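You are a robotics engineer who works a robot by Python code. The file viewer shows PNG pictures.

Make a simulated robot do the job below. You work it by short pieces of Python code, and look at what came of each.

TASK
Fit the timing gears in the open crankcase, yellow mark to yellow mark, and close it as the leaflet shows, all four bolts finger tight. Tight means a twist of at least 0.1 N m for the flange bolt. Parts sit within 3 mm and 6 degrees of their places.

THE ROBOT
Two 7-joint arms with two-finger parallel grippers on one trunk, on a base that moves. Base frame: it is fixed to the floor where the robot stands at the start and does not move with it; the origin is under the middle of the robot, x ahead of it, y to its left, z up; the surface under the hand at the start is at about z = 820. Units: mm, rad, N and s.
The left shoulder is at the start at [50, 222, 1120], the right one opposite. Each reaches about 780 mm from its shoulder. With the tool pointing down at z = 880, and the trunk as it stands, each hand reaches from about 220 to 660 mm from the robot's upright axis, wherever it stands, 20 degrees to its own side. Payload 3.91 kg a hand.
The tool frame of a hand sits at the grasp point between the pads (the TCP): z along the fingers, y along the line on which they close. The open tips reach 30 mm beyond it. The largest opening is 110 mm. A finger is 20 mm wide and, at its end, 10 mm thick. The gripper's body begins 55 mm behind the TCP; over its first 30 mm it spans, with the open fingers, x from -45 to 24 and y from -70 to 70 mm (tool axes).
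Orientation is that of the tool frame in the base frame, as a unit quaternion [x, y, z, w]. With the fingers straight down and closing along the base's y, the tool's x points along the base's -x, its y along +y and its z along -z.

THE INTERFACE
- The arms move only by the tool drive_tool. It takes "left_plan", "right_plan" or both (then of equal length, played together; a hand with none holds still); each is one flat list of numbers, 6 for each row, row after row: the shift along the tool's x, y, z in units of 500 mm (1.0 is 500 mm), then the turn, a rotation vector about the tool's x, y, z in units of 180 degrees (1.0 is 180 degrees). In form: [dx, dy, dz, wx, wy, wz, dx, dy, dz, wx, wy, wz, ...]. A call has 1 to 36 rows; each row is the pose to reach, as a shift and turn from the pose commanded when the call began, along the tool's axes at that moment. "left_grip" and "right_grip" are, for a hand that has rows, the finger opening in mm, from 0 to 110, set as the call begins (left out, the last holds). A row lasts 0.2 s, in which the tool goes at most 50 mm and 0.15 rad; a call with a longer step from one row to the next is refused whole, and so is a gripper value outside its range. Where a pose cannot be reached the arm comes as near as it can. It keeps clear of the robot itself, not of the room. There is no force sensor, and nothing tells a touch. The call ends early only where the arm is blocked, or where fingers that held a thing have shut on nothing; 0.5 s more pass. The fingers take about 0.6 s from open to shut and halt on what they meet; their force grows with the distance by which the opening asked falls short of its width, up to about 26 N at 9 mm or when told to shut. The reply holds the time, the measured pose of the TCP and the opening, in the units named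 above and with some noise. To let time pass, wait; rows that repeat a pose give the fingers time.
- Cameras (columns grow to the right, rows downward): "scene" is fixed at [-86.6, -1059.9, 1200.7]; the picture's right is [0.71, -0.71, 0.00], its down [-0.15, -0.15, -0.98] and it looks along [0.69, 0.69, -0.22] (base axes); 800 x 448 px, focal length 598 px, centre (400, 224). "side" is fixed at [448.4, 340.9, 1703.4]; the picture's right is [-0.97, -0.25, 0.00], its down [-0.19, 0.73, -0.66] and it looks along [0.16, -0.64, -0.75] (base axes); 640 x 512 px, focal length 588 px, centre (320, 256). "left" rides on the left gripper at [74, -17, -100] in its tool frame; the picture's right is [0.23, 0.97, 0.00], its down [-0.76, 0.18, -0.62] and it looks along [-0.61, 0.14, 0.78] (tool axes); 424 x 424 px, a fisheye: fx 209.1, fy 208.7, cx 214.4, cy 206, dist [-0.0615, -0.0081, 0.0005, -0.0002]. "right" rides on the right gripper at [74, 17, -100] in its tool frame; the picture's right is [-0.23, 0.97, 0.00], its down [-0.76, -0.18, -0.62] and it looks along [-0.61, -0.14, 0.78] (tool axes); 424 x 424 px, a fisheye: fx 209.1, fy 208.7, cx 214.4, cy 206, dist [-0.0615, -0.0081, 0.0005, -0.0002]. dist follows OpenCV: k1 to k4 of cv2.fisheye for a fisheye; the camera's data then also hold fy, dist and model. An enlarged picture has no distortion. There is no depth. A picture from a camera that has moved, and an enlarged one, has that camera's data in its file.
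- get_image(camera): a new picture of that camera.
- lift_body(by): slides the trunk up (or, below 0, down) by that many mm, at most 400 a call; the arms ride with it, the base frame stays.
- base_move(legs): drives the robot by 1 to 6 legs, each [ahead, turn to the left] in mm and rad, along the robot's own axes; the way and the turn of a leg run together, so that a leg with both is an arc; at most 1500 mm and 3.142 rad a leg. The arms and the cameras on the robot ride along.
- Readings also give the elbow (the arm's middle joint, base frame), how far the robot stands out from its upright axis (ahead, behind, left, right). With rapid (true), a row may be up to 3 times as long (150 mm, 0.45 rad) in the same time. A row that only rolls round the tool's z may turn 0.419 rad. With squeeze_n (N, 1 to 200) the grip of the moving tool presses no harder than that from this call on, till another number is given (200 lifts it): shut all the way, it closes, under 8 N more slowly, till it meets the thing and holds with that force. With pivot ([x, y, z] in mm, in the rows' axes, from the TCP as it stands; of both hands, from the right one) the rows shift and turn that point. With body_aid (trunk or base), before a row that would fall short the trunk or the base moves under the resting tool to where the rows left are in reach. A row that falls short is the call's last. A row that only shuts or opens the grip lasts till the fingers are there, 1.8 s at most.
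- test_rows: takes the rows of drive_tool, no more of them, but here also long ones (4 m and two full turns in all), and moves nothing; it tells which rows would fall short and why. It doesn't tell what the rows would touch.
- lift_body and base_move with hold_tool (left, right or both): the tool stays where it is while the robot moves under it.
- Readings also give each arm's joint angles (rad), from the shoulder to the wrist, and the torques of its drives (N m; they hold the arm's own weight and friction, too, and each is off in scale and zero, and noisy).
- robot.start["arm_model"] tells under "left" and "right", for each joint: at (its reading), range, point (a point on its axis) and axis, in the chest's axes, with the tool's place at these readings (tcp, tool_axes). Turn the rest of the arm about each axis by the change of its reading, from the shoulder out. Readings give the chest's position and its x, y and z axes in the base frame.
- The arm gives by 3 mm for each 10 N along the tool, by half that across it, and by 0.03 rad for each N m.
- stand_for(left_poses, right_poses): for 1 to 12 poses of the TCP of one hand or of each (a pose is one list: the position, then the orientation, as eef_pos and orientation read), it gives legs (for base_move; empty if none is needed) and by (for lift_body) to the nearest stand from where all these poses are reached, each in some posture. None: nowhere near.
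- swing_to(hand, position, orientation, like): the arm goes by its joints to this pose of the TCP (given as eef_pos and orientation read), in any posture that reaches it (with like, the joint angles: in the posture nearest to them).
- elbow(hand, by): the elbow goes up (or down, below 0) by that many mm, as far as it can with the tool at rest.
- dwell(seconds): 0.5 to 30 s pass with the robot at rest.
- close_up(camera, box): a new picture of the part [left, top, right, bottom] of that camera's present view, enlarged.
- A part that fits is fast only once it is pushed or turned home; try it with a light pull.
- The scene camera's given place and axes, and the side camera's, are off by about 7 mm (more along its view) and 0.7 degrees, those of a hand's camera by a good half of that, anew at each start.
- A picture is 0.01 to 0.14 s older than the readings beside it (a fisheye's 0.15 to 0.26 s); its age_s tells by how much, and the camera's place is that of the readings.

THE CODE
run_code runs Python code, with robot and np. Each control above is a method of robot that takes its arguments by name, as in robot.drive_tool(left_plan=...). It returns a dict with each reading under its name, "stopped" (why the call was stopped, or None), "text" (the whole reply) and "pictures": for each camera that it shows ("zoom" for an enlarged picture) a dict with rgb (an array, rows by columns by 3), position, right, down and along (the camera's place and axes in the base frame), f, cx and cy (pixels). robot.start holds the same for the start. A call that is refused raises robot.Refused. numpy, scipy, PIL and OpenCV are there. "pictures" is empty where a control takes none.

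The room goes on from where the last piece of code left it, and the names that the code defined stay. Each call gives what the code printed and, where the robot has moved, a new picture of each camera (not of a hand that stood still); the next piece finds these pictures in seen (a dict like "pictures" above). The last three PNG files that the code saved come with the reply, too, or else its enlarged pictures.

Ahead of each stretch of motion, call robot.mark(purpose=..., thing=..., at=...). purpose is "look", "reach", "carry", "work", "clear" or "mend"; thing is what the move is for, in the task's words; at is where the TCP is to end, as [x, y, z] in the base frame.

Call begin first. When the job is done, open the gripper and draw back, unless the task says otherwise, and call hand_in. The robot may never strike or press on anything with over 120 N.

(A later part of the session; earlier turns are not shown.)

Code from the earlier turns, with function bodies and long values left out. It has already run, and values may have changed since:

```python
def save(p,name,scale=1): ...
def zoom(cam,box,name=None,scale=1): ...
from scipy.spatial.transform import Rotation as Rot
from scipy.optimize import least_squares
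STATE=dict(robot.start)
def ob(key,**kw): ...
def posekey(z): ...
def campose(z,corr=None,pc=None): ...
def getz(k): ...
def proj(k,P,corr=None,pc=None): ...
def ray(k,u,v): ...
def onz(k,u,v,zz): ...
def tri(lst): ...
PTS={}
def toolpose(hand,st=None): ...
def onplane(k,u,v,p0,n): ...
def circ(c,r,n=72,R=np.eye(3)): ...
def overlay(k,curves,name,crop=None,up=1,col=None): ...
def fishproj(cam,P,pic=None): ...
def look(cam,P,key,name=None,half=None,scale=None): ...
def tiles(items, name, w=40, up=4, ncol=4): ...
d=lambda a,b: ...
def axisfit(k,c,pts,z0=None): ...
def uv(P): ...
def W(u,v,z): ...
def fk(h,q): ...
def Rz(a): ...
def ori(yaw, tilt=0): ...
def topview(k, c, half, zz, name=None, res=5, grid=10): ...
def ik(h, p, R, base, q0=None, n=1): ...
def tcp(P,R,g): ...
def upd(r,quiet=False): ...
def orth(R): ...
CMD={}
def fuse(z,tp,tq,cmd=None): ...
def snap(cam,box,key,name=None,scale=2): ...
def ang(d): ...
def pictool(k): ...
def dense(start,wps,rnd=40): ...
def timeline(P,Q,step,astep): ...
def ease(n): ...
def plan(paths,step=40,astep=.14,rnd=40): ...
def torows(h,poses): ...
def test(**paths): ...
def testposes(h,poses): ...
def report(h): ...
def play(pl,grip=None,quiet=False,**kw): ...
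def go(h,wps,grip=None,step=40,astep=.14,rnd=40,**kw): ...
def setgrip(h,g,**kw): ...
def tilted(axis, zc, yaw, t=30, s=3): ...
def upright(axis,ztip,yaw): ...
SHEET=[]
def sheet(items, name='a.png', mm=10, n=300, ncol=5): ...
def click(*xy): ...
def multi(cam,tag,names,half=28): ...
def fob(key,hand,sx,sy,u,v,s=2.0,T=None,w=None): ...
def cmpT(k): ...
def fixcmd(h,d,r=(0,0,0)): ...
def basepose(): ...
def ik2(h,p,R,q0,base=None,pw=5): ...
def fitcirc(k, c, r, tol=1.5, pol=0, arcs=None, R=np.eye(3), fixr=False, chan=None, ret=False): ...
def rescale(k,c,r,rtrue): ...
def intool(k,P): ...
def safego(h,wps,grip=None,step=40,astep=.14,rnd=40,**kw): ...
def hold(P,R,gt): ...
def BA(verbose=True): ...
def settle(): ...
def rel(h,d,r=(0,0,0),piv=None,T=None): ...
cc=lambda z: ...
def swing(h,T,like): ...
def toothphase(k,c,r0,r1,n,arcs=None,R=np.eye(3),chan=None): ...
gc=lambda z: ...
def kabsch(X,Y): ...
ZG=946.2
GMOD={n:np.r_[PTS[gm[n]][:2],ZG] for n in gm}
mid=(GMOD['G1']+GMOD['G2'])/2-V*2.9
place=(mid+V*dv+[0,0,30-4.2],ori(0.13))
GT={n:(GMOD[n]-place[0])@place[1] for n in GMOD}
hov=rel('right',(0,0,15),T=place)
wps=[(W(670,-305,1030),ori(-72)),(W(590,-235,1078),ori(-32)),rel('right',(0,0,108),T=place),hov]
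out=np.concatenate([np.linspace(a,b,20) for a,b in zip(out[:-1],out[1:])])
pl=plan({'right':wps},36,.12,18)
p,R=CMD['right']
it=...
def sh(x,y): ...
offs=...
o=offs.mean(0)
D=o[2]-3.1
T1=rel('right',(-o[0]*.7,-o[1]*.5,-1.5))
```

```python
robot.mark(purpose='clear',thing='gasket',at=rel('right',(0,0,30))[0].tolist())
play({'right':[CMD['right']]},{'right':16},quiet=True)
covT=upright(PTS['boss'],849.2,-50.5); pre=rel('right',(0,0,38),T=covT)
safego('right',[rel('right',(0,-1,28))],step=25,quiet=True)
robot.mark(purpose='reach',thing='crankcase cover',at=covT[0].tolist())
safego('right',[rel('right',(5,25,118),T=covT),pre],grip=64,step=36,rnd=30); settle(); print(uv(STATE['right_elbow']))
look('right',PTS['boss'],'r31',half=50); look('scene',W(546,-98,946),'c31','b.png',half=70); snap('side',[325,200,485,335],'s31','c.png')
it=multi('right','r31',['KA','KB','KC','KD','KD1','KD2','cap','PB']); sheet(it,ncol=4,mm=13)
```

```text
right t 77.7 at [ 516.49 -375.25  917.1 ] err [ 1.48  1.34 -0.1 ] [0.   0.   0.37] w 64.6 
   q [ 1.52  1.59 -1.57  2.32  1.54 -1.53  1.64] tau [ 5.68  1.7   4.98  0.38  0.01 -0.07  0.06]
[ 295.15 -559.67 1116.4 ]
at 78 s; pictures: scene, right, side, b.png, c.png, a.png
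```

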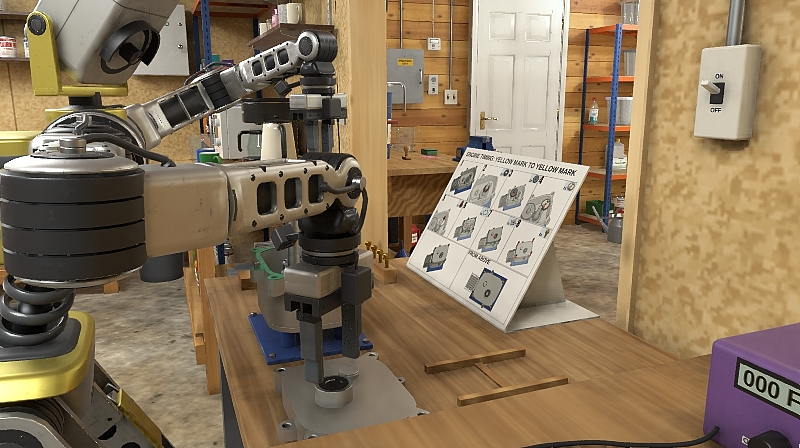

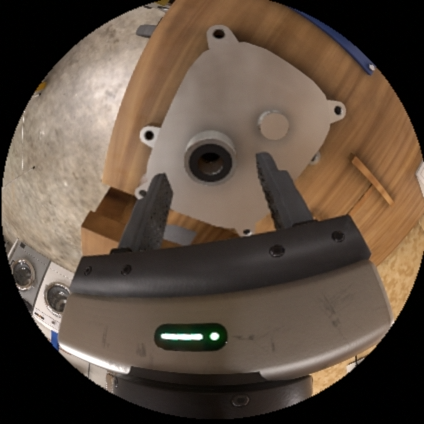

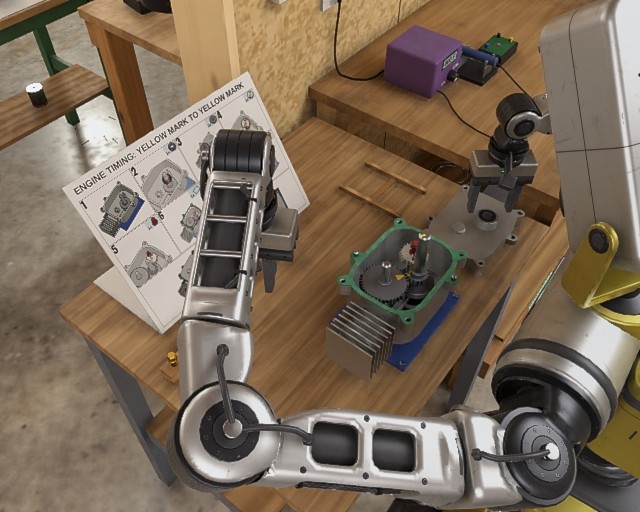

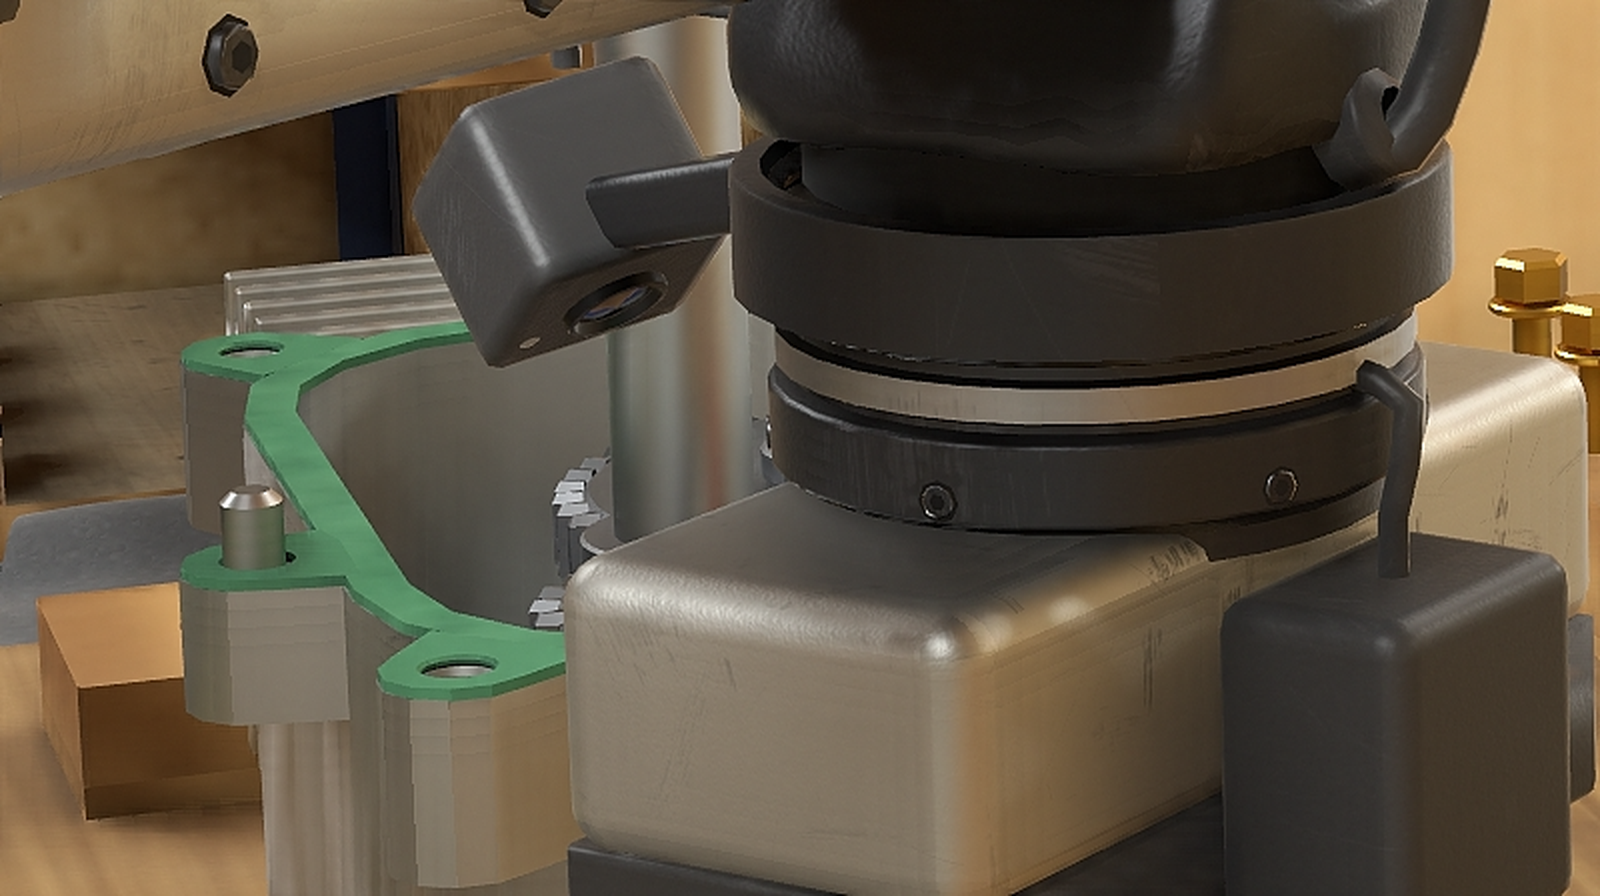

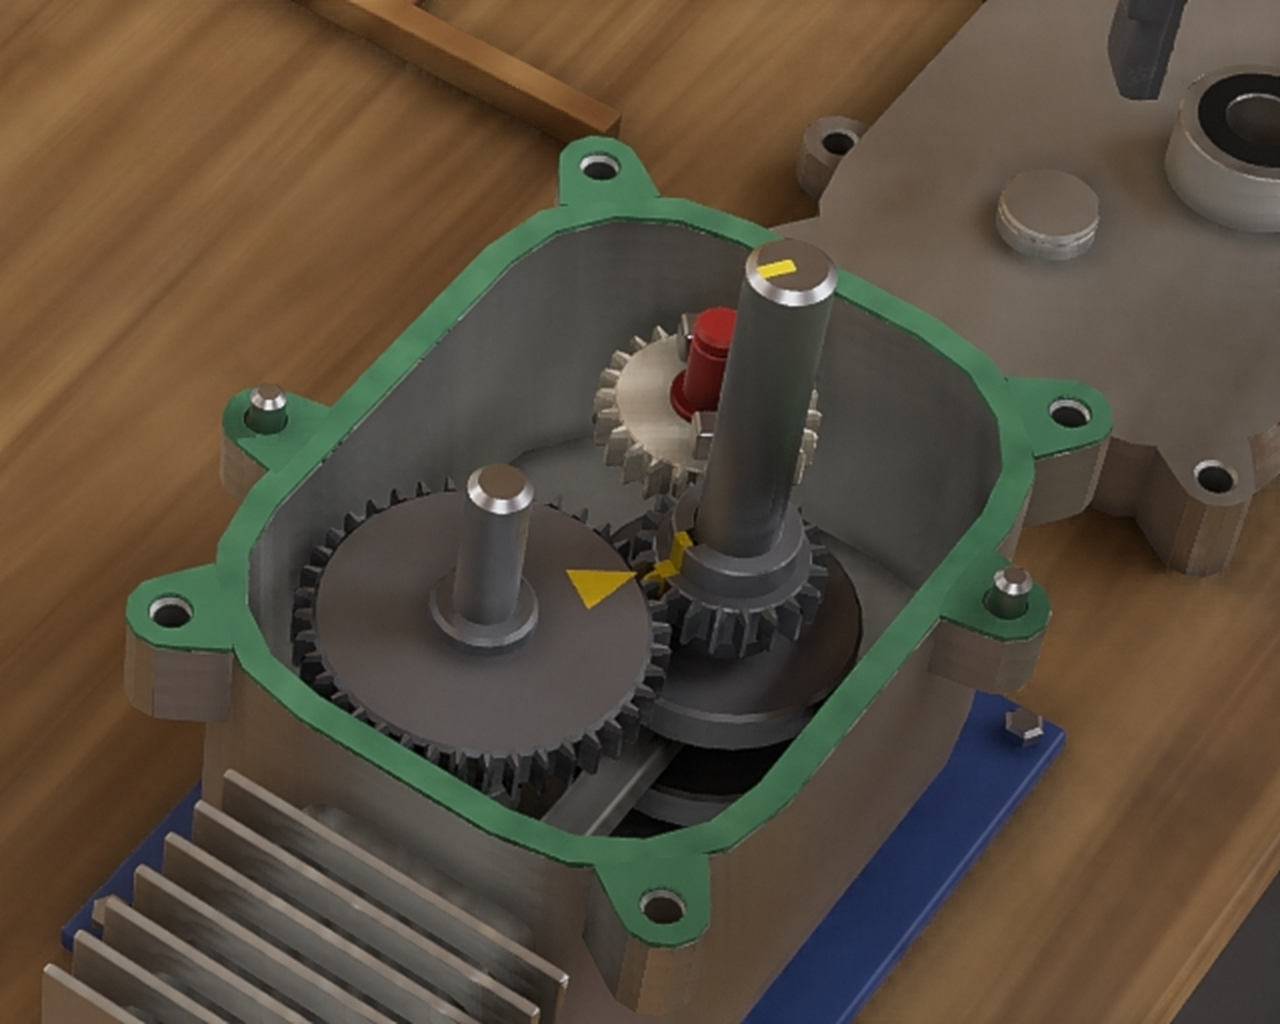

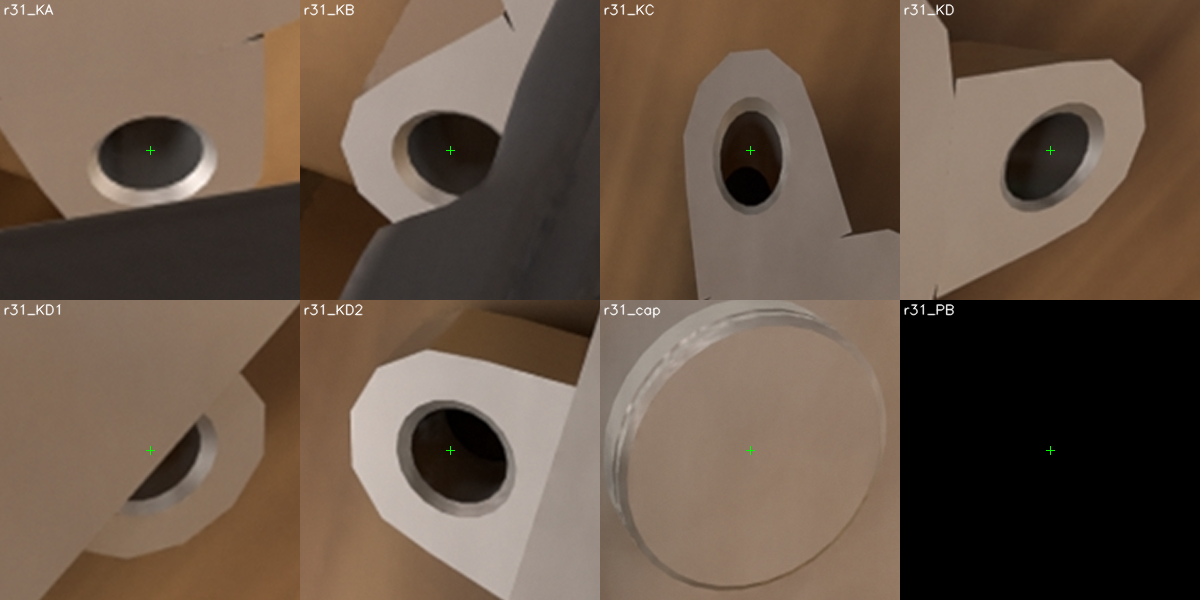

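```python
click((153,161),(751,156),(1052,157),(456,459),(753,455))
c,r_,q=fitcirc('r31',PTS['boss'],17.8,tol=1.5,pol=1); ob('r31',boss=proj('r31',c)); print(r_,q)
BA(['boss','KA','KB','KC','KD','crank']); cmpT('r31')
p,R=pictool('r31'); off=uv(p-CMD['right'][0]); assert np.abs(off).max()<2; fixcmd('right',off)
covT=upright(PTS['boss'],PTS['KA'][2]+1.6,-50.5)
safego('right',[covT],step=16); setgrip('right',0)
look('right',PTS['boss'],'r32','b.png',half=60)
it=multi('right','r32',['KC','KD','KD2','cap'])+multi('scene','c32',['KC','KD','KD2','KA']); sheet(it,ncol=4,mm=13)
```

```text
17.56597862364556 1.0
scene [3.59 6.59 0.02] [0.6  0.26 0.22]
side [2.85 2.77 2.24] [-0.18  0.36 -0.13]
left [1.79 0.93 1.63] [-0.17  0.53  0.07]
right [ 0.97  1.34 -0.27] [0.17 0.39 0.08]
{'KA': [597.29, -446.64, 847.32], 'KB': [471.81, -446.99, 847.32], 'KC': [471.77, -275.68, 847.32], 'KD': [596.98, -275.48, 847.28], 'boss': [515.2, -376.89, 867.75], 'crank': [526.28, -113.65, 1024.48]}
cost 113.6 239 FP [ 9.8   0.87 30.01]
r31 pic-cmd [ 1.21  0.51 -1.31] [ 0.12 -0.04  0.3 ] read-cmd [ 1.71  0.16 -0.93]
right t 79.4 at [ 515.11 -377.82  879.3 ] err [-0.09 -0.93  0.38] [ 0.08 -0.14 -0.11] w 64.6 
   q [ 1.44  1.58 -1.63  2.31  1.44 -1.42  1.64] tau [ 5.35  2.39  4.37  0.54 -0.02 -0.03  0.01]
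right t 80.4 at [ 515.21 -377.55  879.4 ] err [ 0.01 -0.67  0.48] [ 0.2  -0.16 -0.11] w 43.8 
   q [ 1.44  1.58 -1.63  2.31  1.44 -1.42  1.64] tau [ 5.35  2.36  4.54  0.08 -0.02 -0.08 -0.06]
at 80 s; pictures: scene, right, side, b.png, a.png
```

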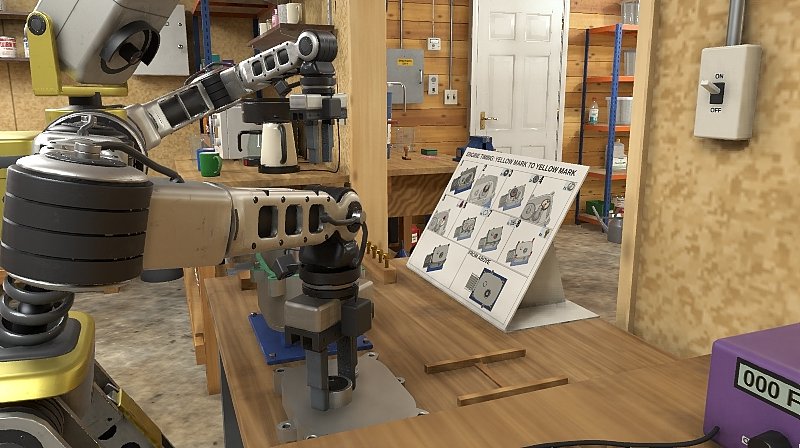

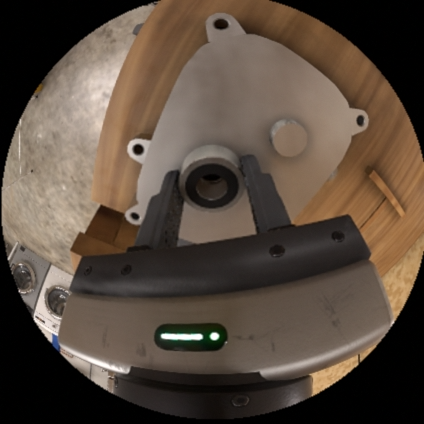

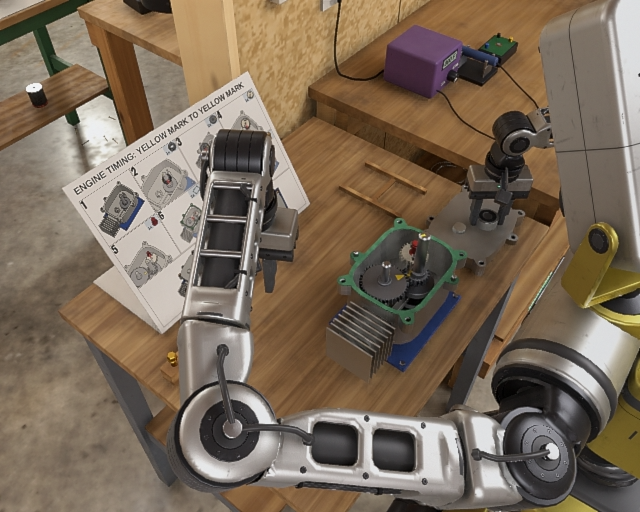

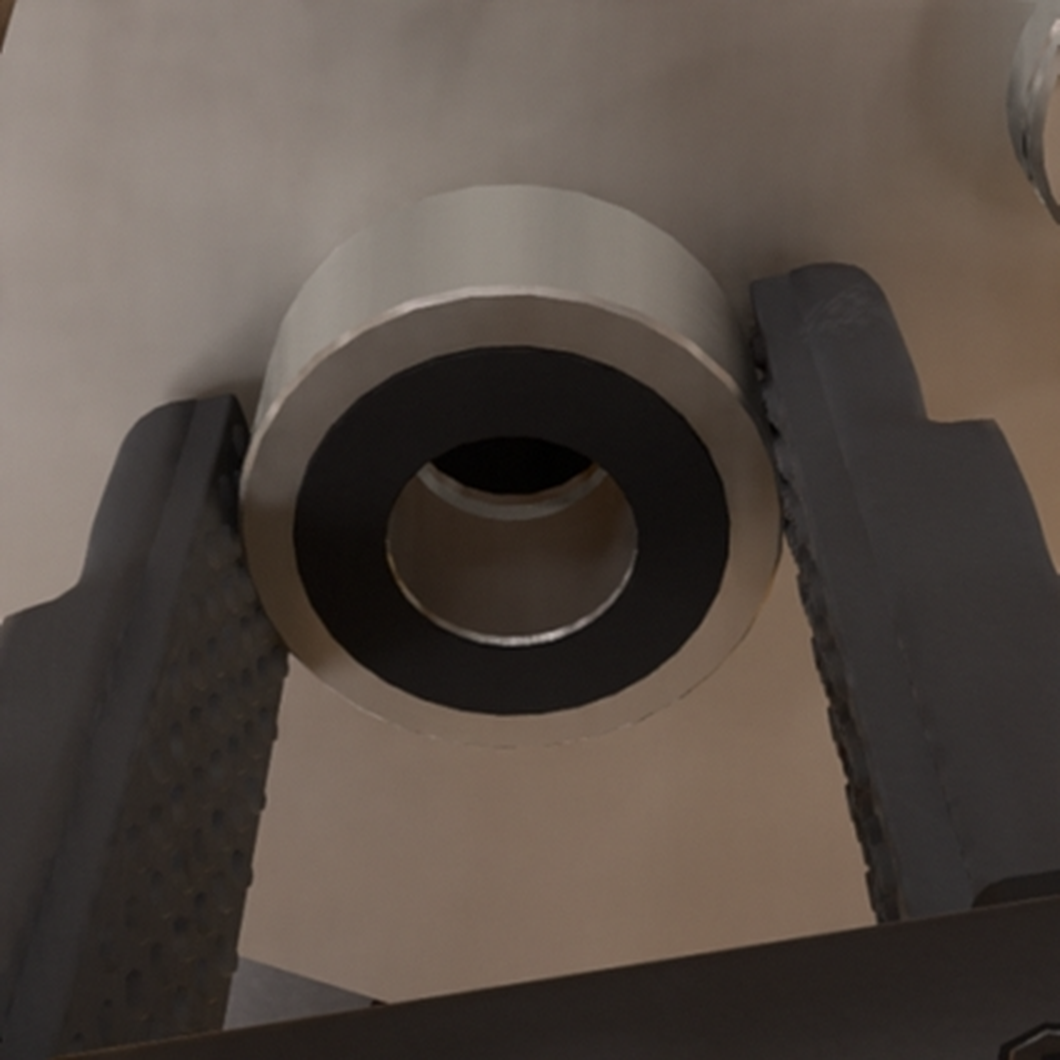

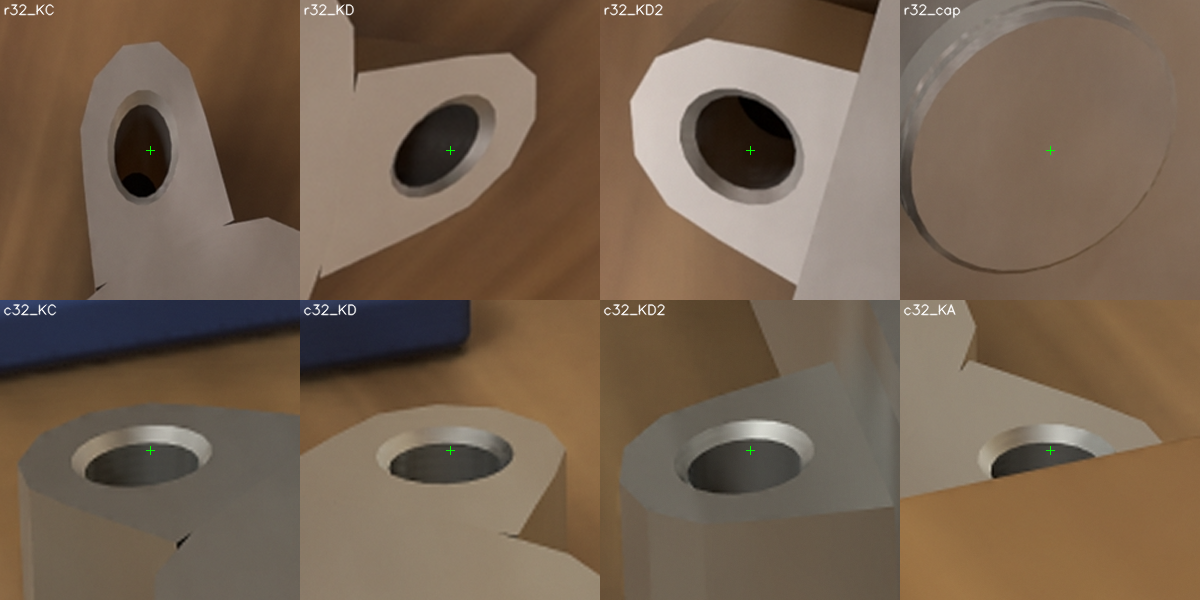

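```python
c,r_,q=fitcirc('r32',PTS['boss'],17.6,tol=1.5,pol=1); print(r_,q)
KW=dict(boss=c,KC=onz(*sh(143,147),PTS['KC'][2]),KD=onz(*sh(443,146),PTS['KD'][2]),KD2=onz(*sh(742,147),PTS['KD2'][2]))
Rk,tk,e=kabsch([PTS[n] for n in KW],list(KW.values())); print(e)
KN=['boss','cap','KA','KB','KC','KD','KD1','KD2']
KT={n:intool('r32',Rk@PTS[n]+tk) for n in KN}; print(KT['boss'])
km=dict(boss='crank',KA='HA',KB='HB',KC='HC',KD='HD',KD1='D1',KD2='D2',cap='bore'); DZ=946.2-819.3
KMOD={n:np.r_[PTS[km[n]][:2],PTS[n][2]+DZ] for n in km}
R_,t_,e=kabsch([KT[n] for n in KN],[KMOD[n] for n in KN]); print(np.array([uv(x) for x in e]))
seat=(t_,R_); hov=rel('right',(0,0,74),T=seat)
robot.mark(purpose='carry',thing='crankcase cover',at=seat[0].tolist())
safego('right',[rel('right',(0,0,60)),rel('right',(2,30,190)),rel('right',(5,100,224)),rel('right',(0,0,96),T=seat),hov],step=32,rnd=18); settle()
p,R=CMD['right']
for n in KN: PTS['h'+n]=p+R@KT[n]
look('right',PTS['hboss'],'r33','b.png',half=60)
it=multi('right','r33',['hKC','hKD','hKD2','b1'])+multi('side','s33',['hKA','hKB','hKC','hKD'])+multi('scene','c33',['hKA','hKB','hKC','hKD2']); sheet(it,ncol=4,mm=13)
```

```text
17.47725118336779 1.0
[[-0.04 -0.02 -0.  ]
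 [ 0.06  0.03  0.  ]
 [ 0.19  0.09  0.01]
 [-0.21 -0.09 -0.01]]
[ 0.71  0.12 11.55]
[[ 0.12 -0.07 -0.01]
 [ 0.18  0.34  0.01]
 [ 0.05  0.07  0.  ]
 [-0.26 -0.06 -0.02]
 [ 0.09 -0.03 -0.  ]
 [-0.07 -0.04  0.02]
 [-0.05 -0.04  0.02]
 [-0.06 -0.17 -0.02]]
right t 84.0 at [ 526.82 -114.17 1081.7 ] err [0.08 0.21 1.51] [-0.24  0.24  0.05] w 43.8 
   q [ 1.96  0.56 -1.41  2.07  2.04 -1.72  2.48] tau [13.54  1.77  7.06 -2.37 -0.02  0.04 -0.06]
at 85 s; pictures: scene, right, side, b.png, a.png
```

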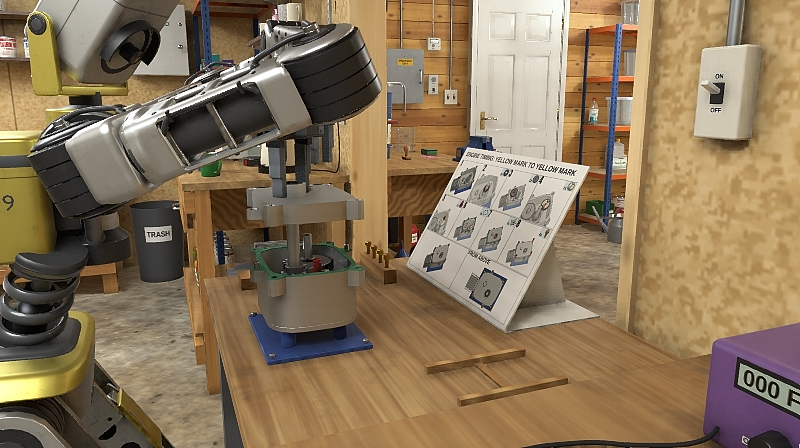

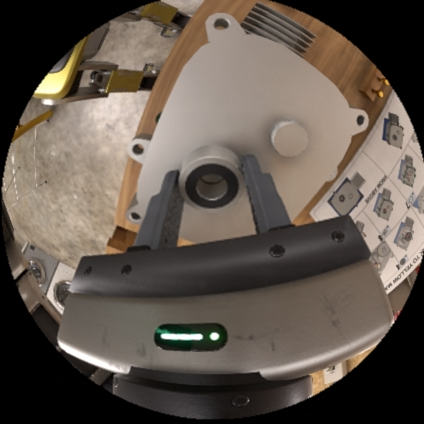

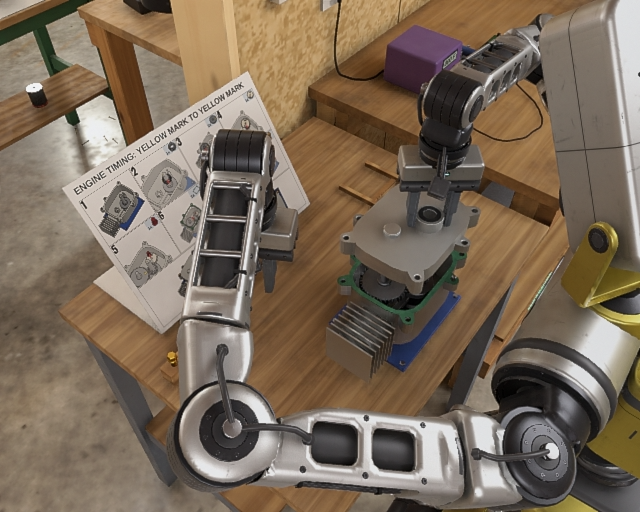

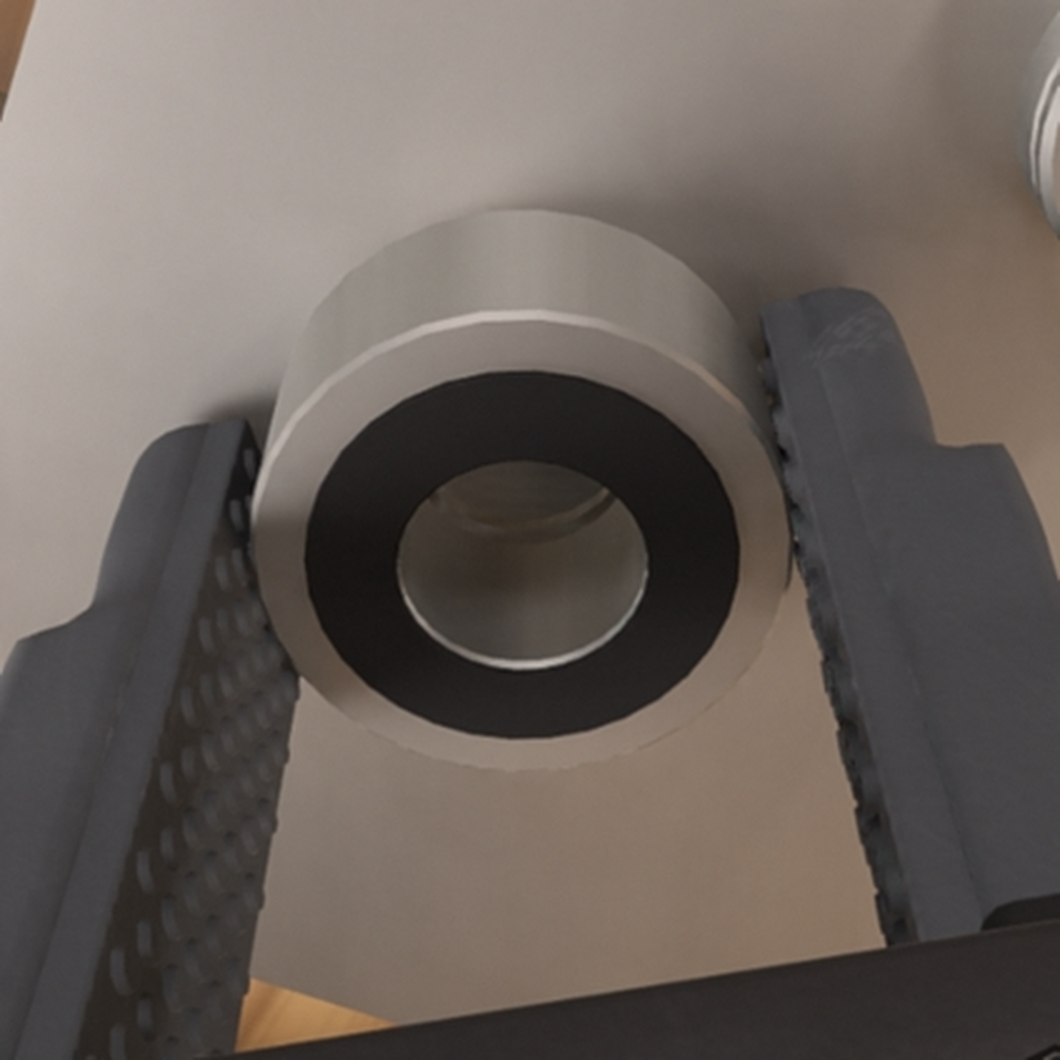

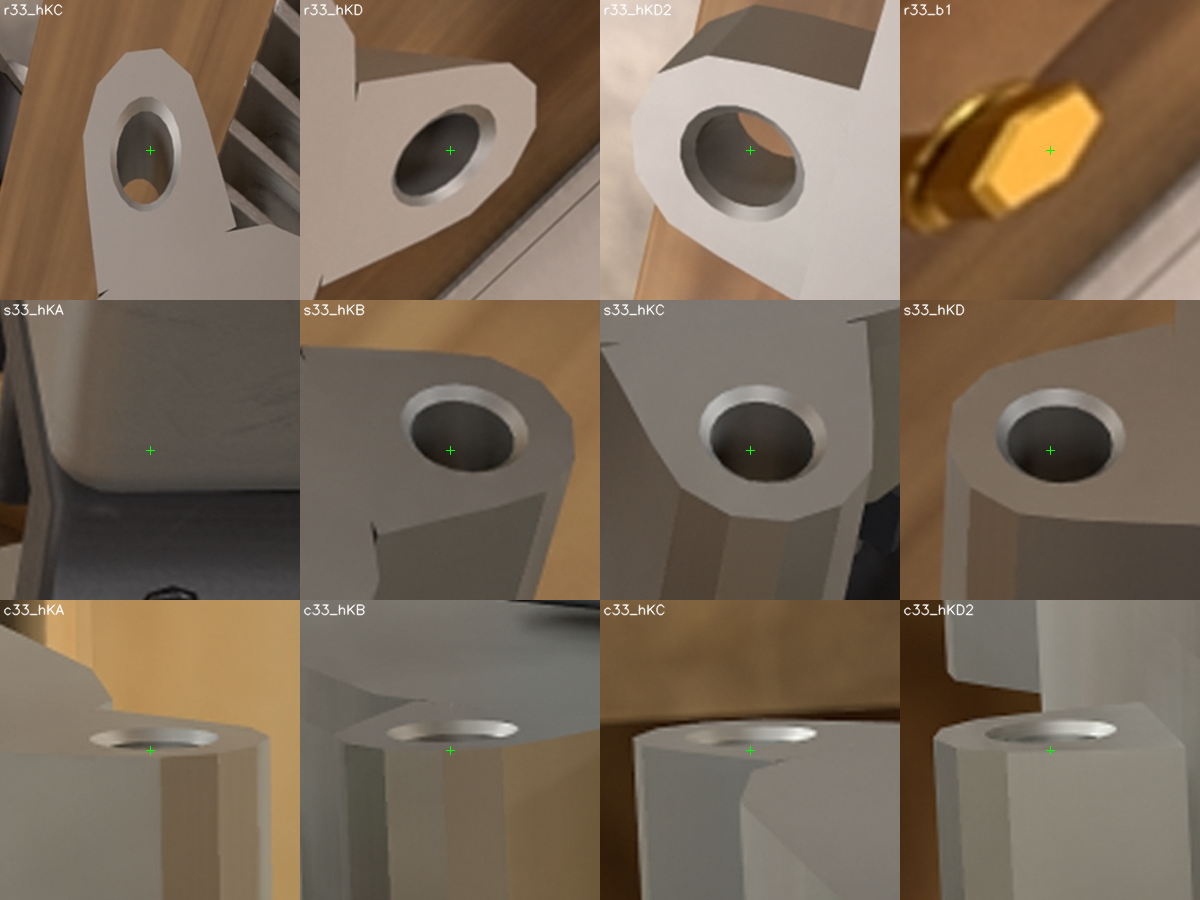

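```python
def fitpose(model,obs,c0):
    def f(x):
        Q=Rot.from_rotvec(x[3:]).as_matrix(); r=[]
        for n,(k,u,v) in obs:
            p,d=ray(k,u,v); e=c0+Q@(model[n]-c0)+x[:3]-p; r+=list(e-d*(e@d))
        return r
    s=least_squares(f,np.zeros(6),x_scale=[1,1,1,.01,.01,.01]); return uv(s.x[:3]),np.degrees(uv(s.x[3:])),np.abs(s.fun).max()
ob_=[('KB',sh(465,428)),('KC',sh(762,433)),('KD',sh(1061,435)),('KA',sh(154,738)),('KB',sh(453,731)),('KC',sh(751,735)),('KD2',sh(1051,732))]
look('side',PTS['hboss'],'s33b'); c,r_,q=fitcirc('s33b',PTS['hboss']+[0,0,1.5],17.55,tol=1.5,pol=1); print(r_,q); ob_.append(('boss',('s33b',*proj('s33b',c))))
c0=KMOD['boss']-[0,0,22]
d,rv,e=fitpose(KMOD,ob_,c0); print(d,rv,e)
c,r_,q=fitcirc('r33',PTS['hboss']+[0,0,1.5],17.55,tol=1.5,pol=1); print(uv(c-KMOD['boss']),intool('r33',c),r_,q)
```

```text
17.610126114997705 0.82
[-0.18 -1.45 75.43] [-0.17  0.27 -0.06] 0.3332261353499746
[-0.02 -0.6  75.49] [ 0.83  0.19 11.29] 17.476693326843268 0.98
at 85 s; pictures: 547_zoom.png
```

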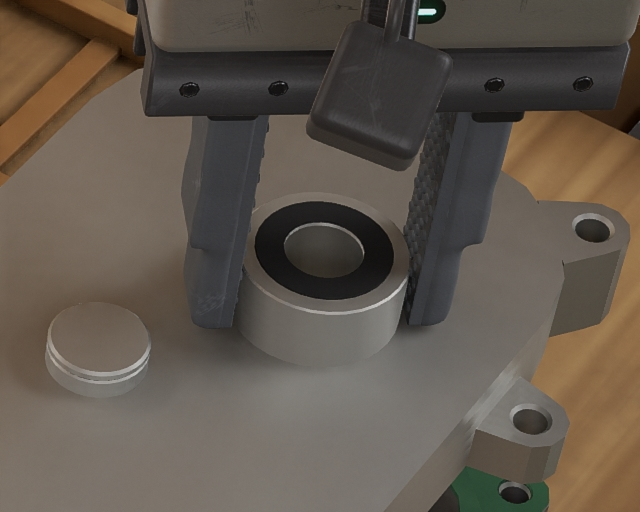

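```python
piv=KT['boss']+[0,0,22]
T1=rel('right',(.15,1.2,-5),(.17,-.27,.06),piv)
poses=[T1]+[rel('right',(0,0,-x),T=T1) for x in (7,12,15,18,21,26,34,44,52,57)]
t=robot.test_rows(right_plan=torows('right',poses))['text']; assert 'every row' in t,t
play({'right':poses})
for n in KN: PTS['h'+n]=KMOD[n]+[0,0,13.4]
it=multi('side','s34',['hKD1','hKB','hKC','hKD'])+multi('scene','c34',['hKA','hKB','hKC','hKD2']); sheet(it,ncol=4,mm=13)
look('scene',W(546,-98,965),'c34','b.png',half=70);
```

```text
right t 87.0 at [ 526.69 -114.12 1018.7 ] err [-0.04 -0.84  0.51] [ 0.09  0.16 -0.01] w 43.8 
   q [ 1.85  0.59 -1.51  2.18  1.88 -1.6   2.51] tau [13.33  1.69  6.77 -1.32  0.08 -0.37 -0.02]
at 87 s; pictures: scene, right, side, a.png, b.png
```

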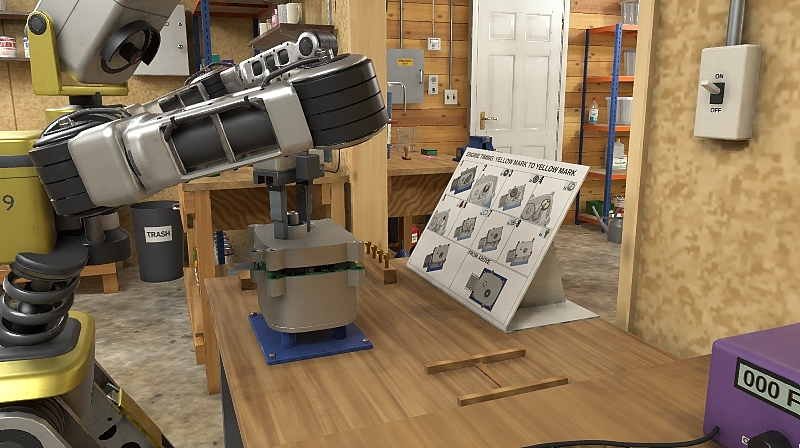

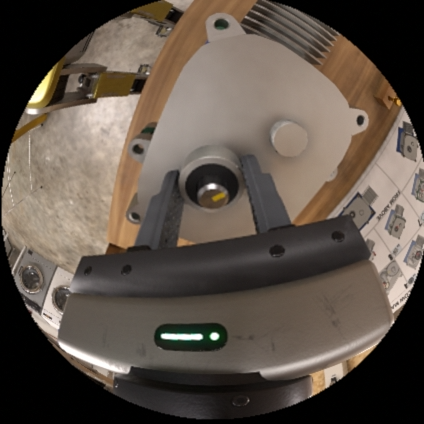

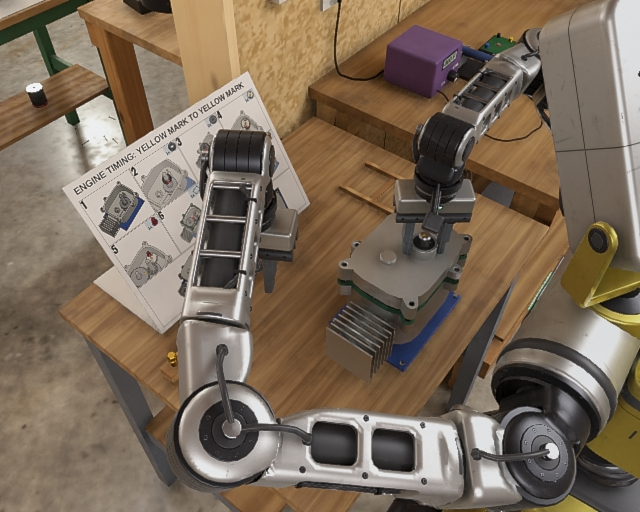

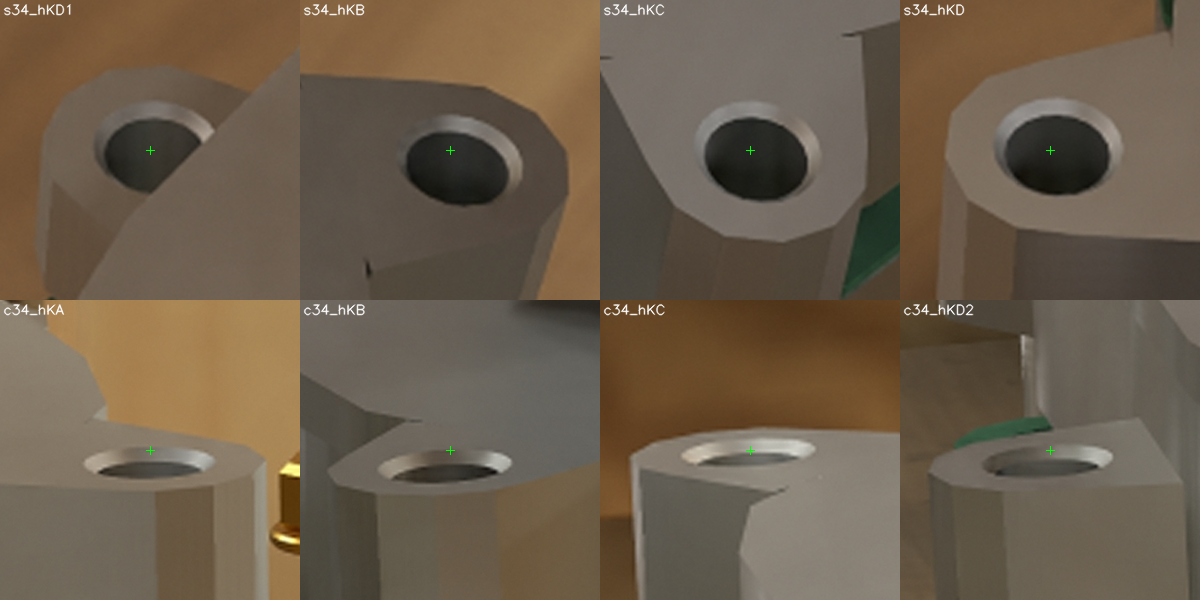

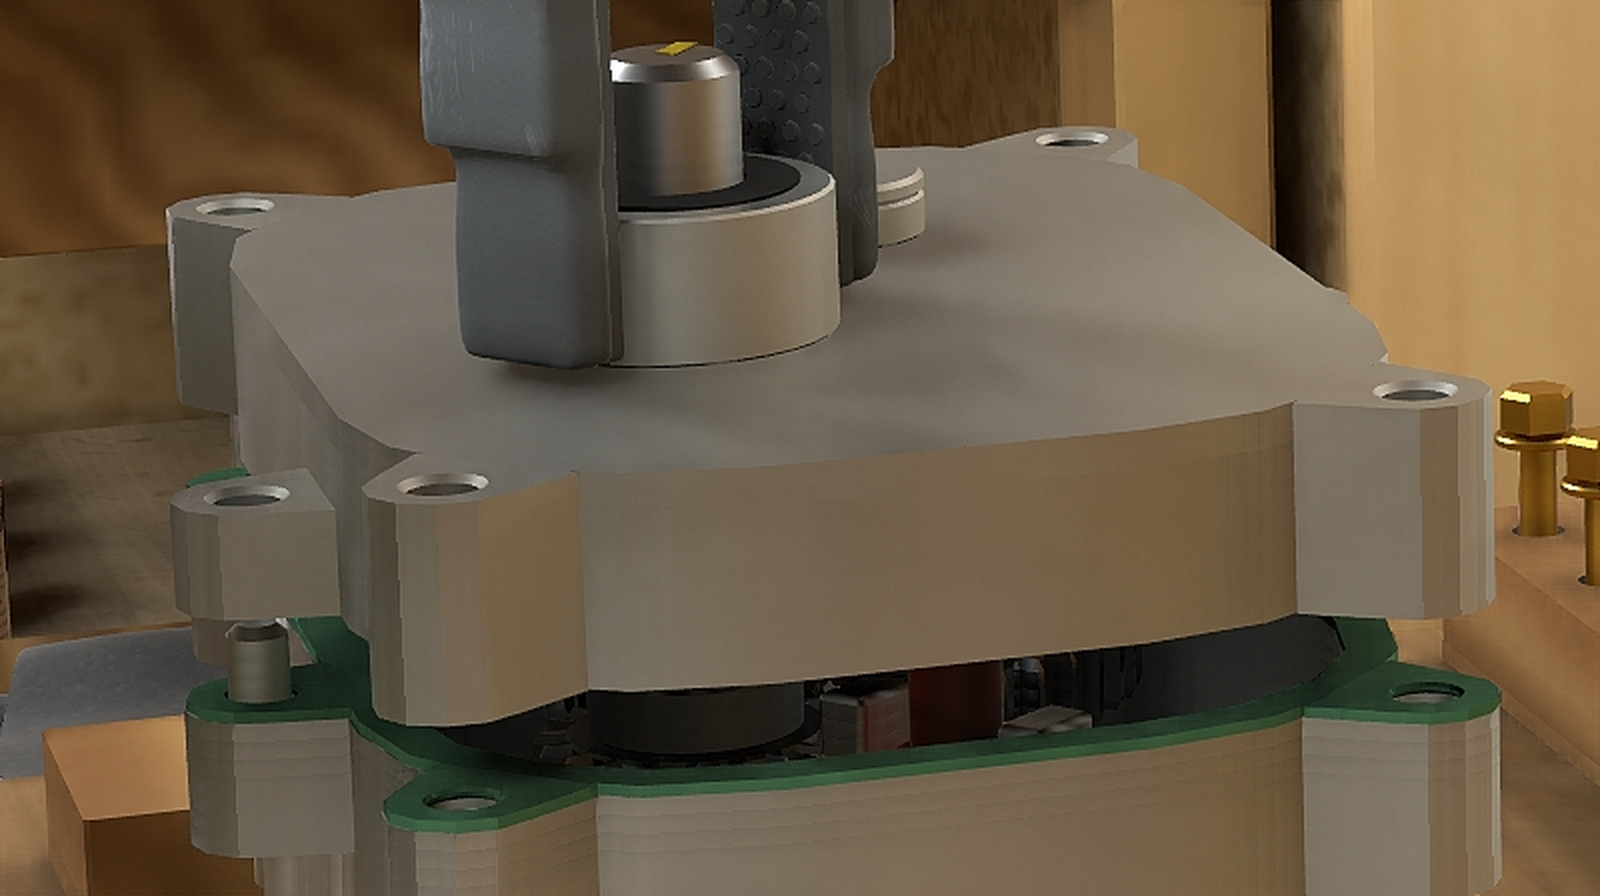

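```python
ob_=[('KB',sh(461,160)),('KC',sh(758,151)),('KD',sh(1059,147)),('KD1',sh(156,147)),('KA',sh(149,463)),('KB',sh(445,466)),('KC',sh(749,452)),('KD2',sh(1047,461))]
d,rv,e=fitpose(KMOD,ob_,c0); print(d,rv,e)
T1=rel('right',(0,.2,-2),(-rv[0]*.5,-rv[1]*.5,-rv[2]),piv)
play({'right':[T1]+[rel('right',(0,0,-x),T=T1) for x in (2,4,6.5,9,11,12.5,13.5)]})
for n in KN: PTS['h'+n]=KMOD[n]
it=multi('side','s35',['hKD1','hKB','hKC','hKD'])+multi('scene','c35',['hKA','hKB','hKC','hKD']); sheet(it,ncol=4,mm=13)
look('scene',W(546,-98,965),'c35','b.png',half=70);
```

```text
[-0.48 -0.64 12.74] [ 0.34 -0.14 -0.09] 0.40564013569795065
right t 88.8 at [ 526.69 -114.12 1006.  ] err [-0.08 -1.14  3.31] [ 0.04  0.14 -0.1 ] w 43.8 
   q [ 1.83  0.58 -1.54  2.19  1.85 -1.59  2.52] tau [12.01  0.8   5.89 -1.35  0.03  0.19 -0.09]
at 89 s; pictures: scene, right, side, a.png, b.png
```

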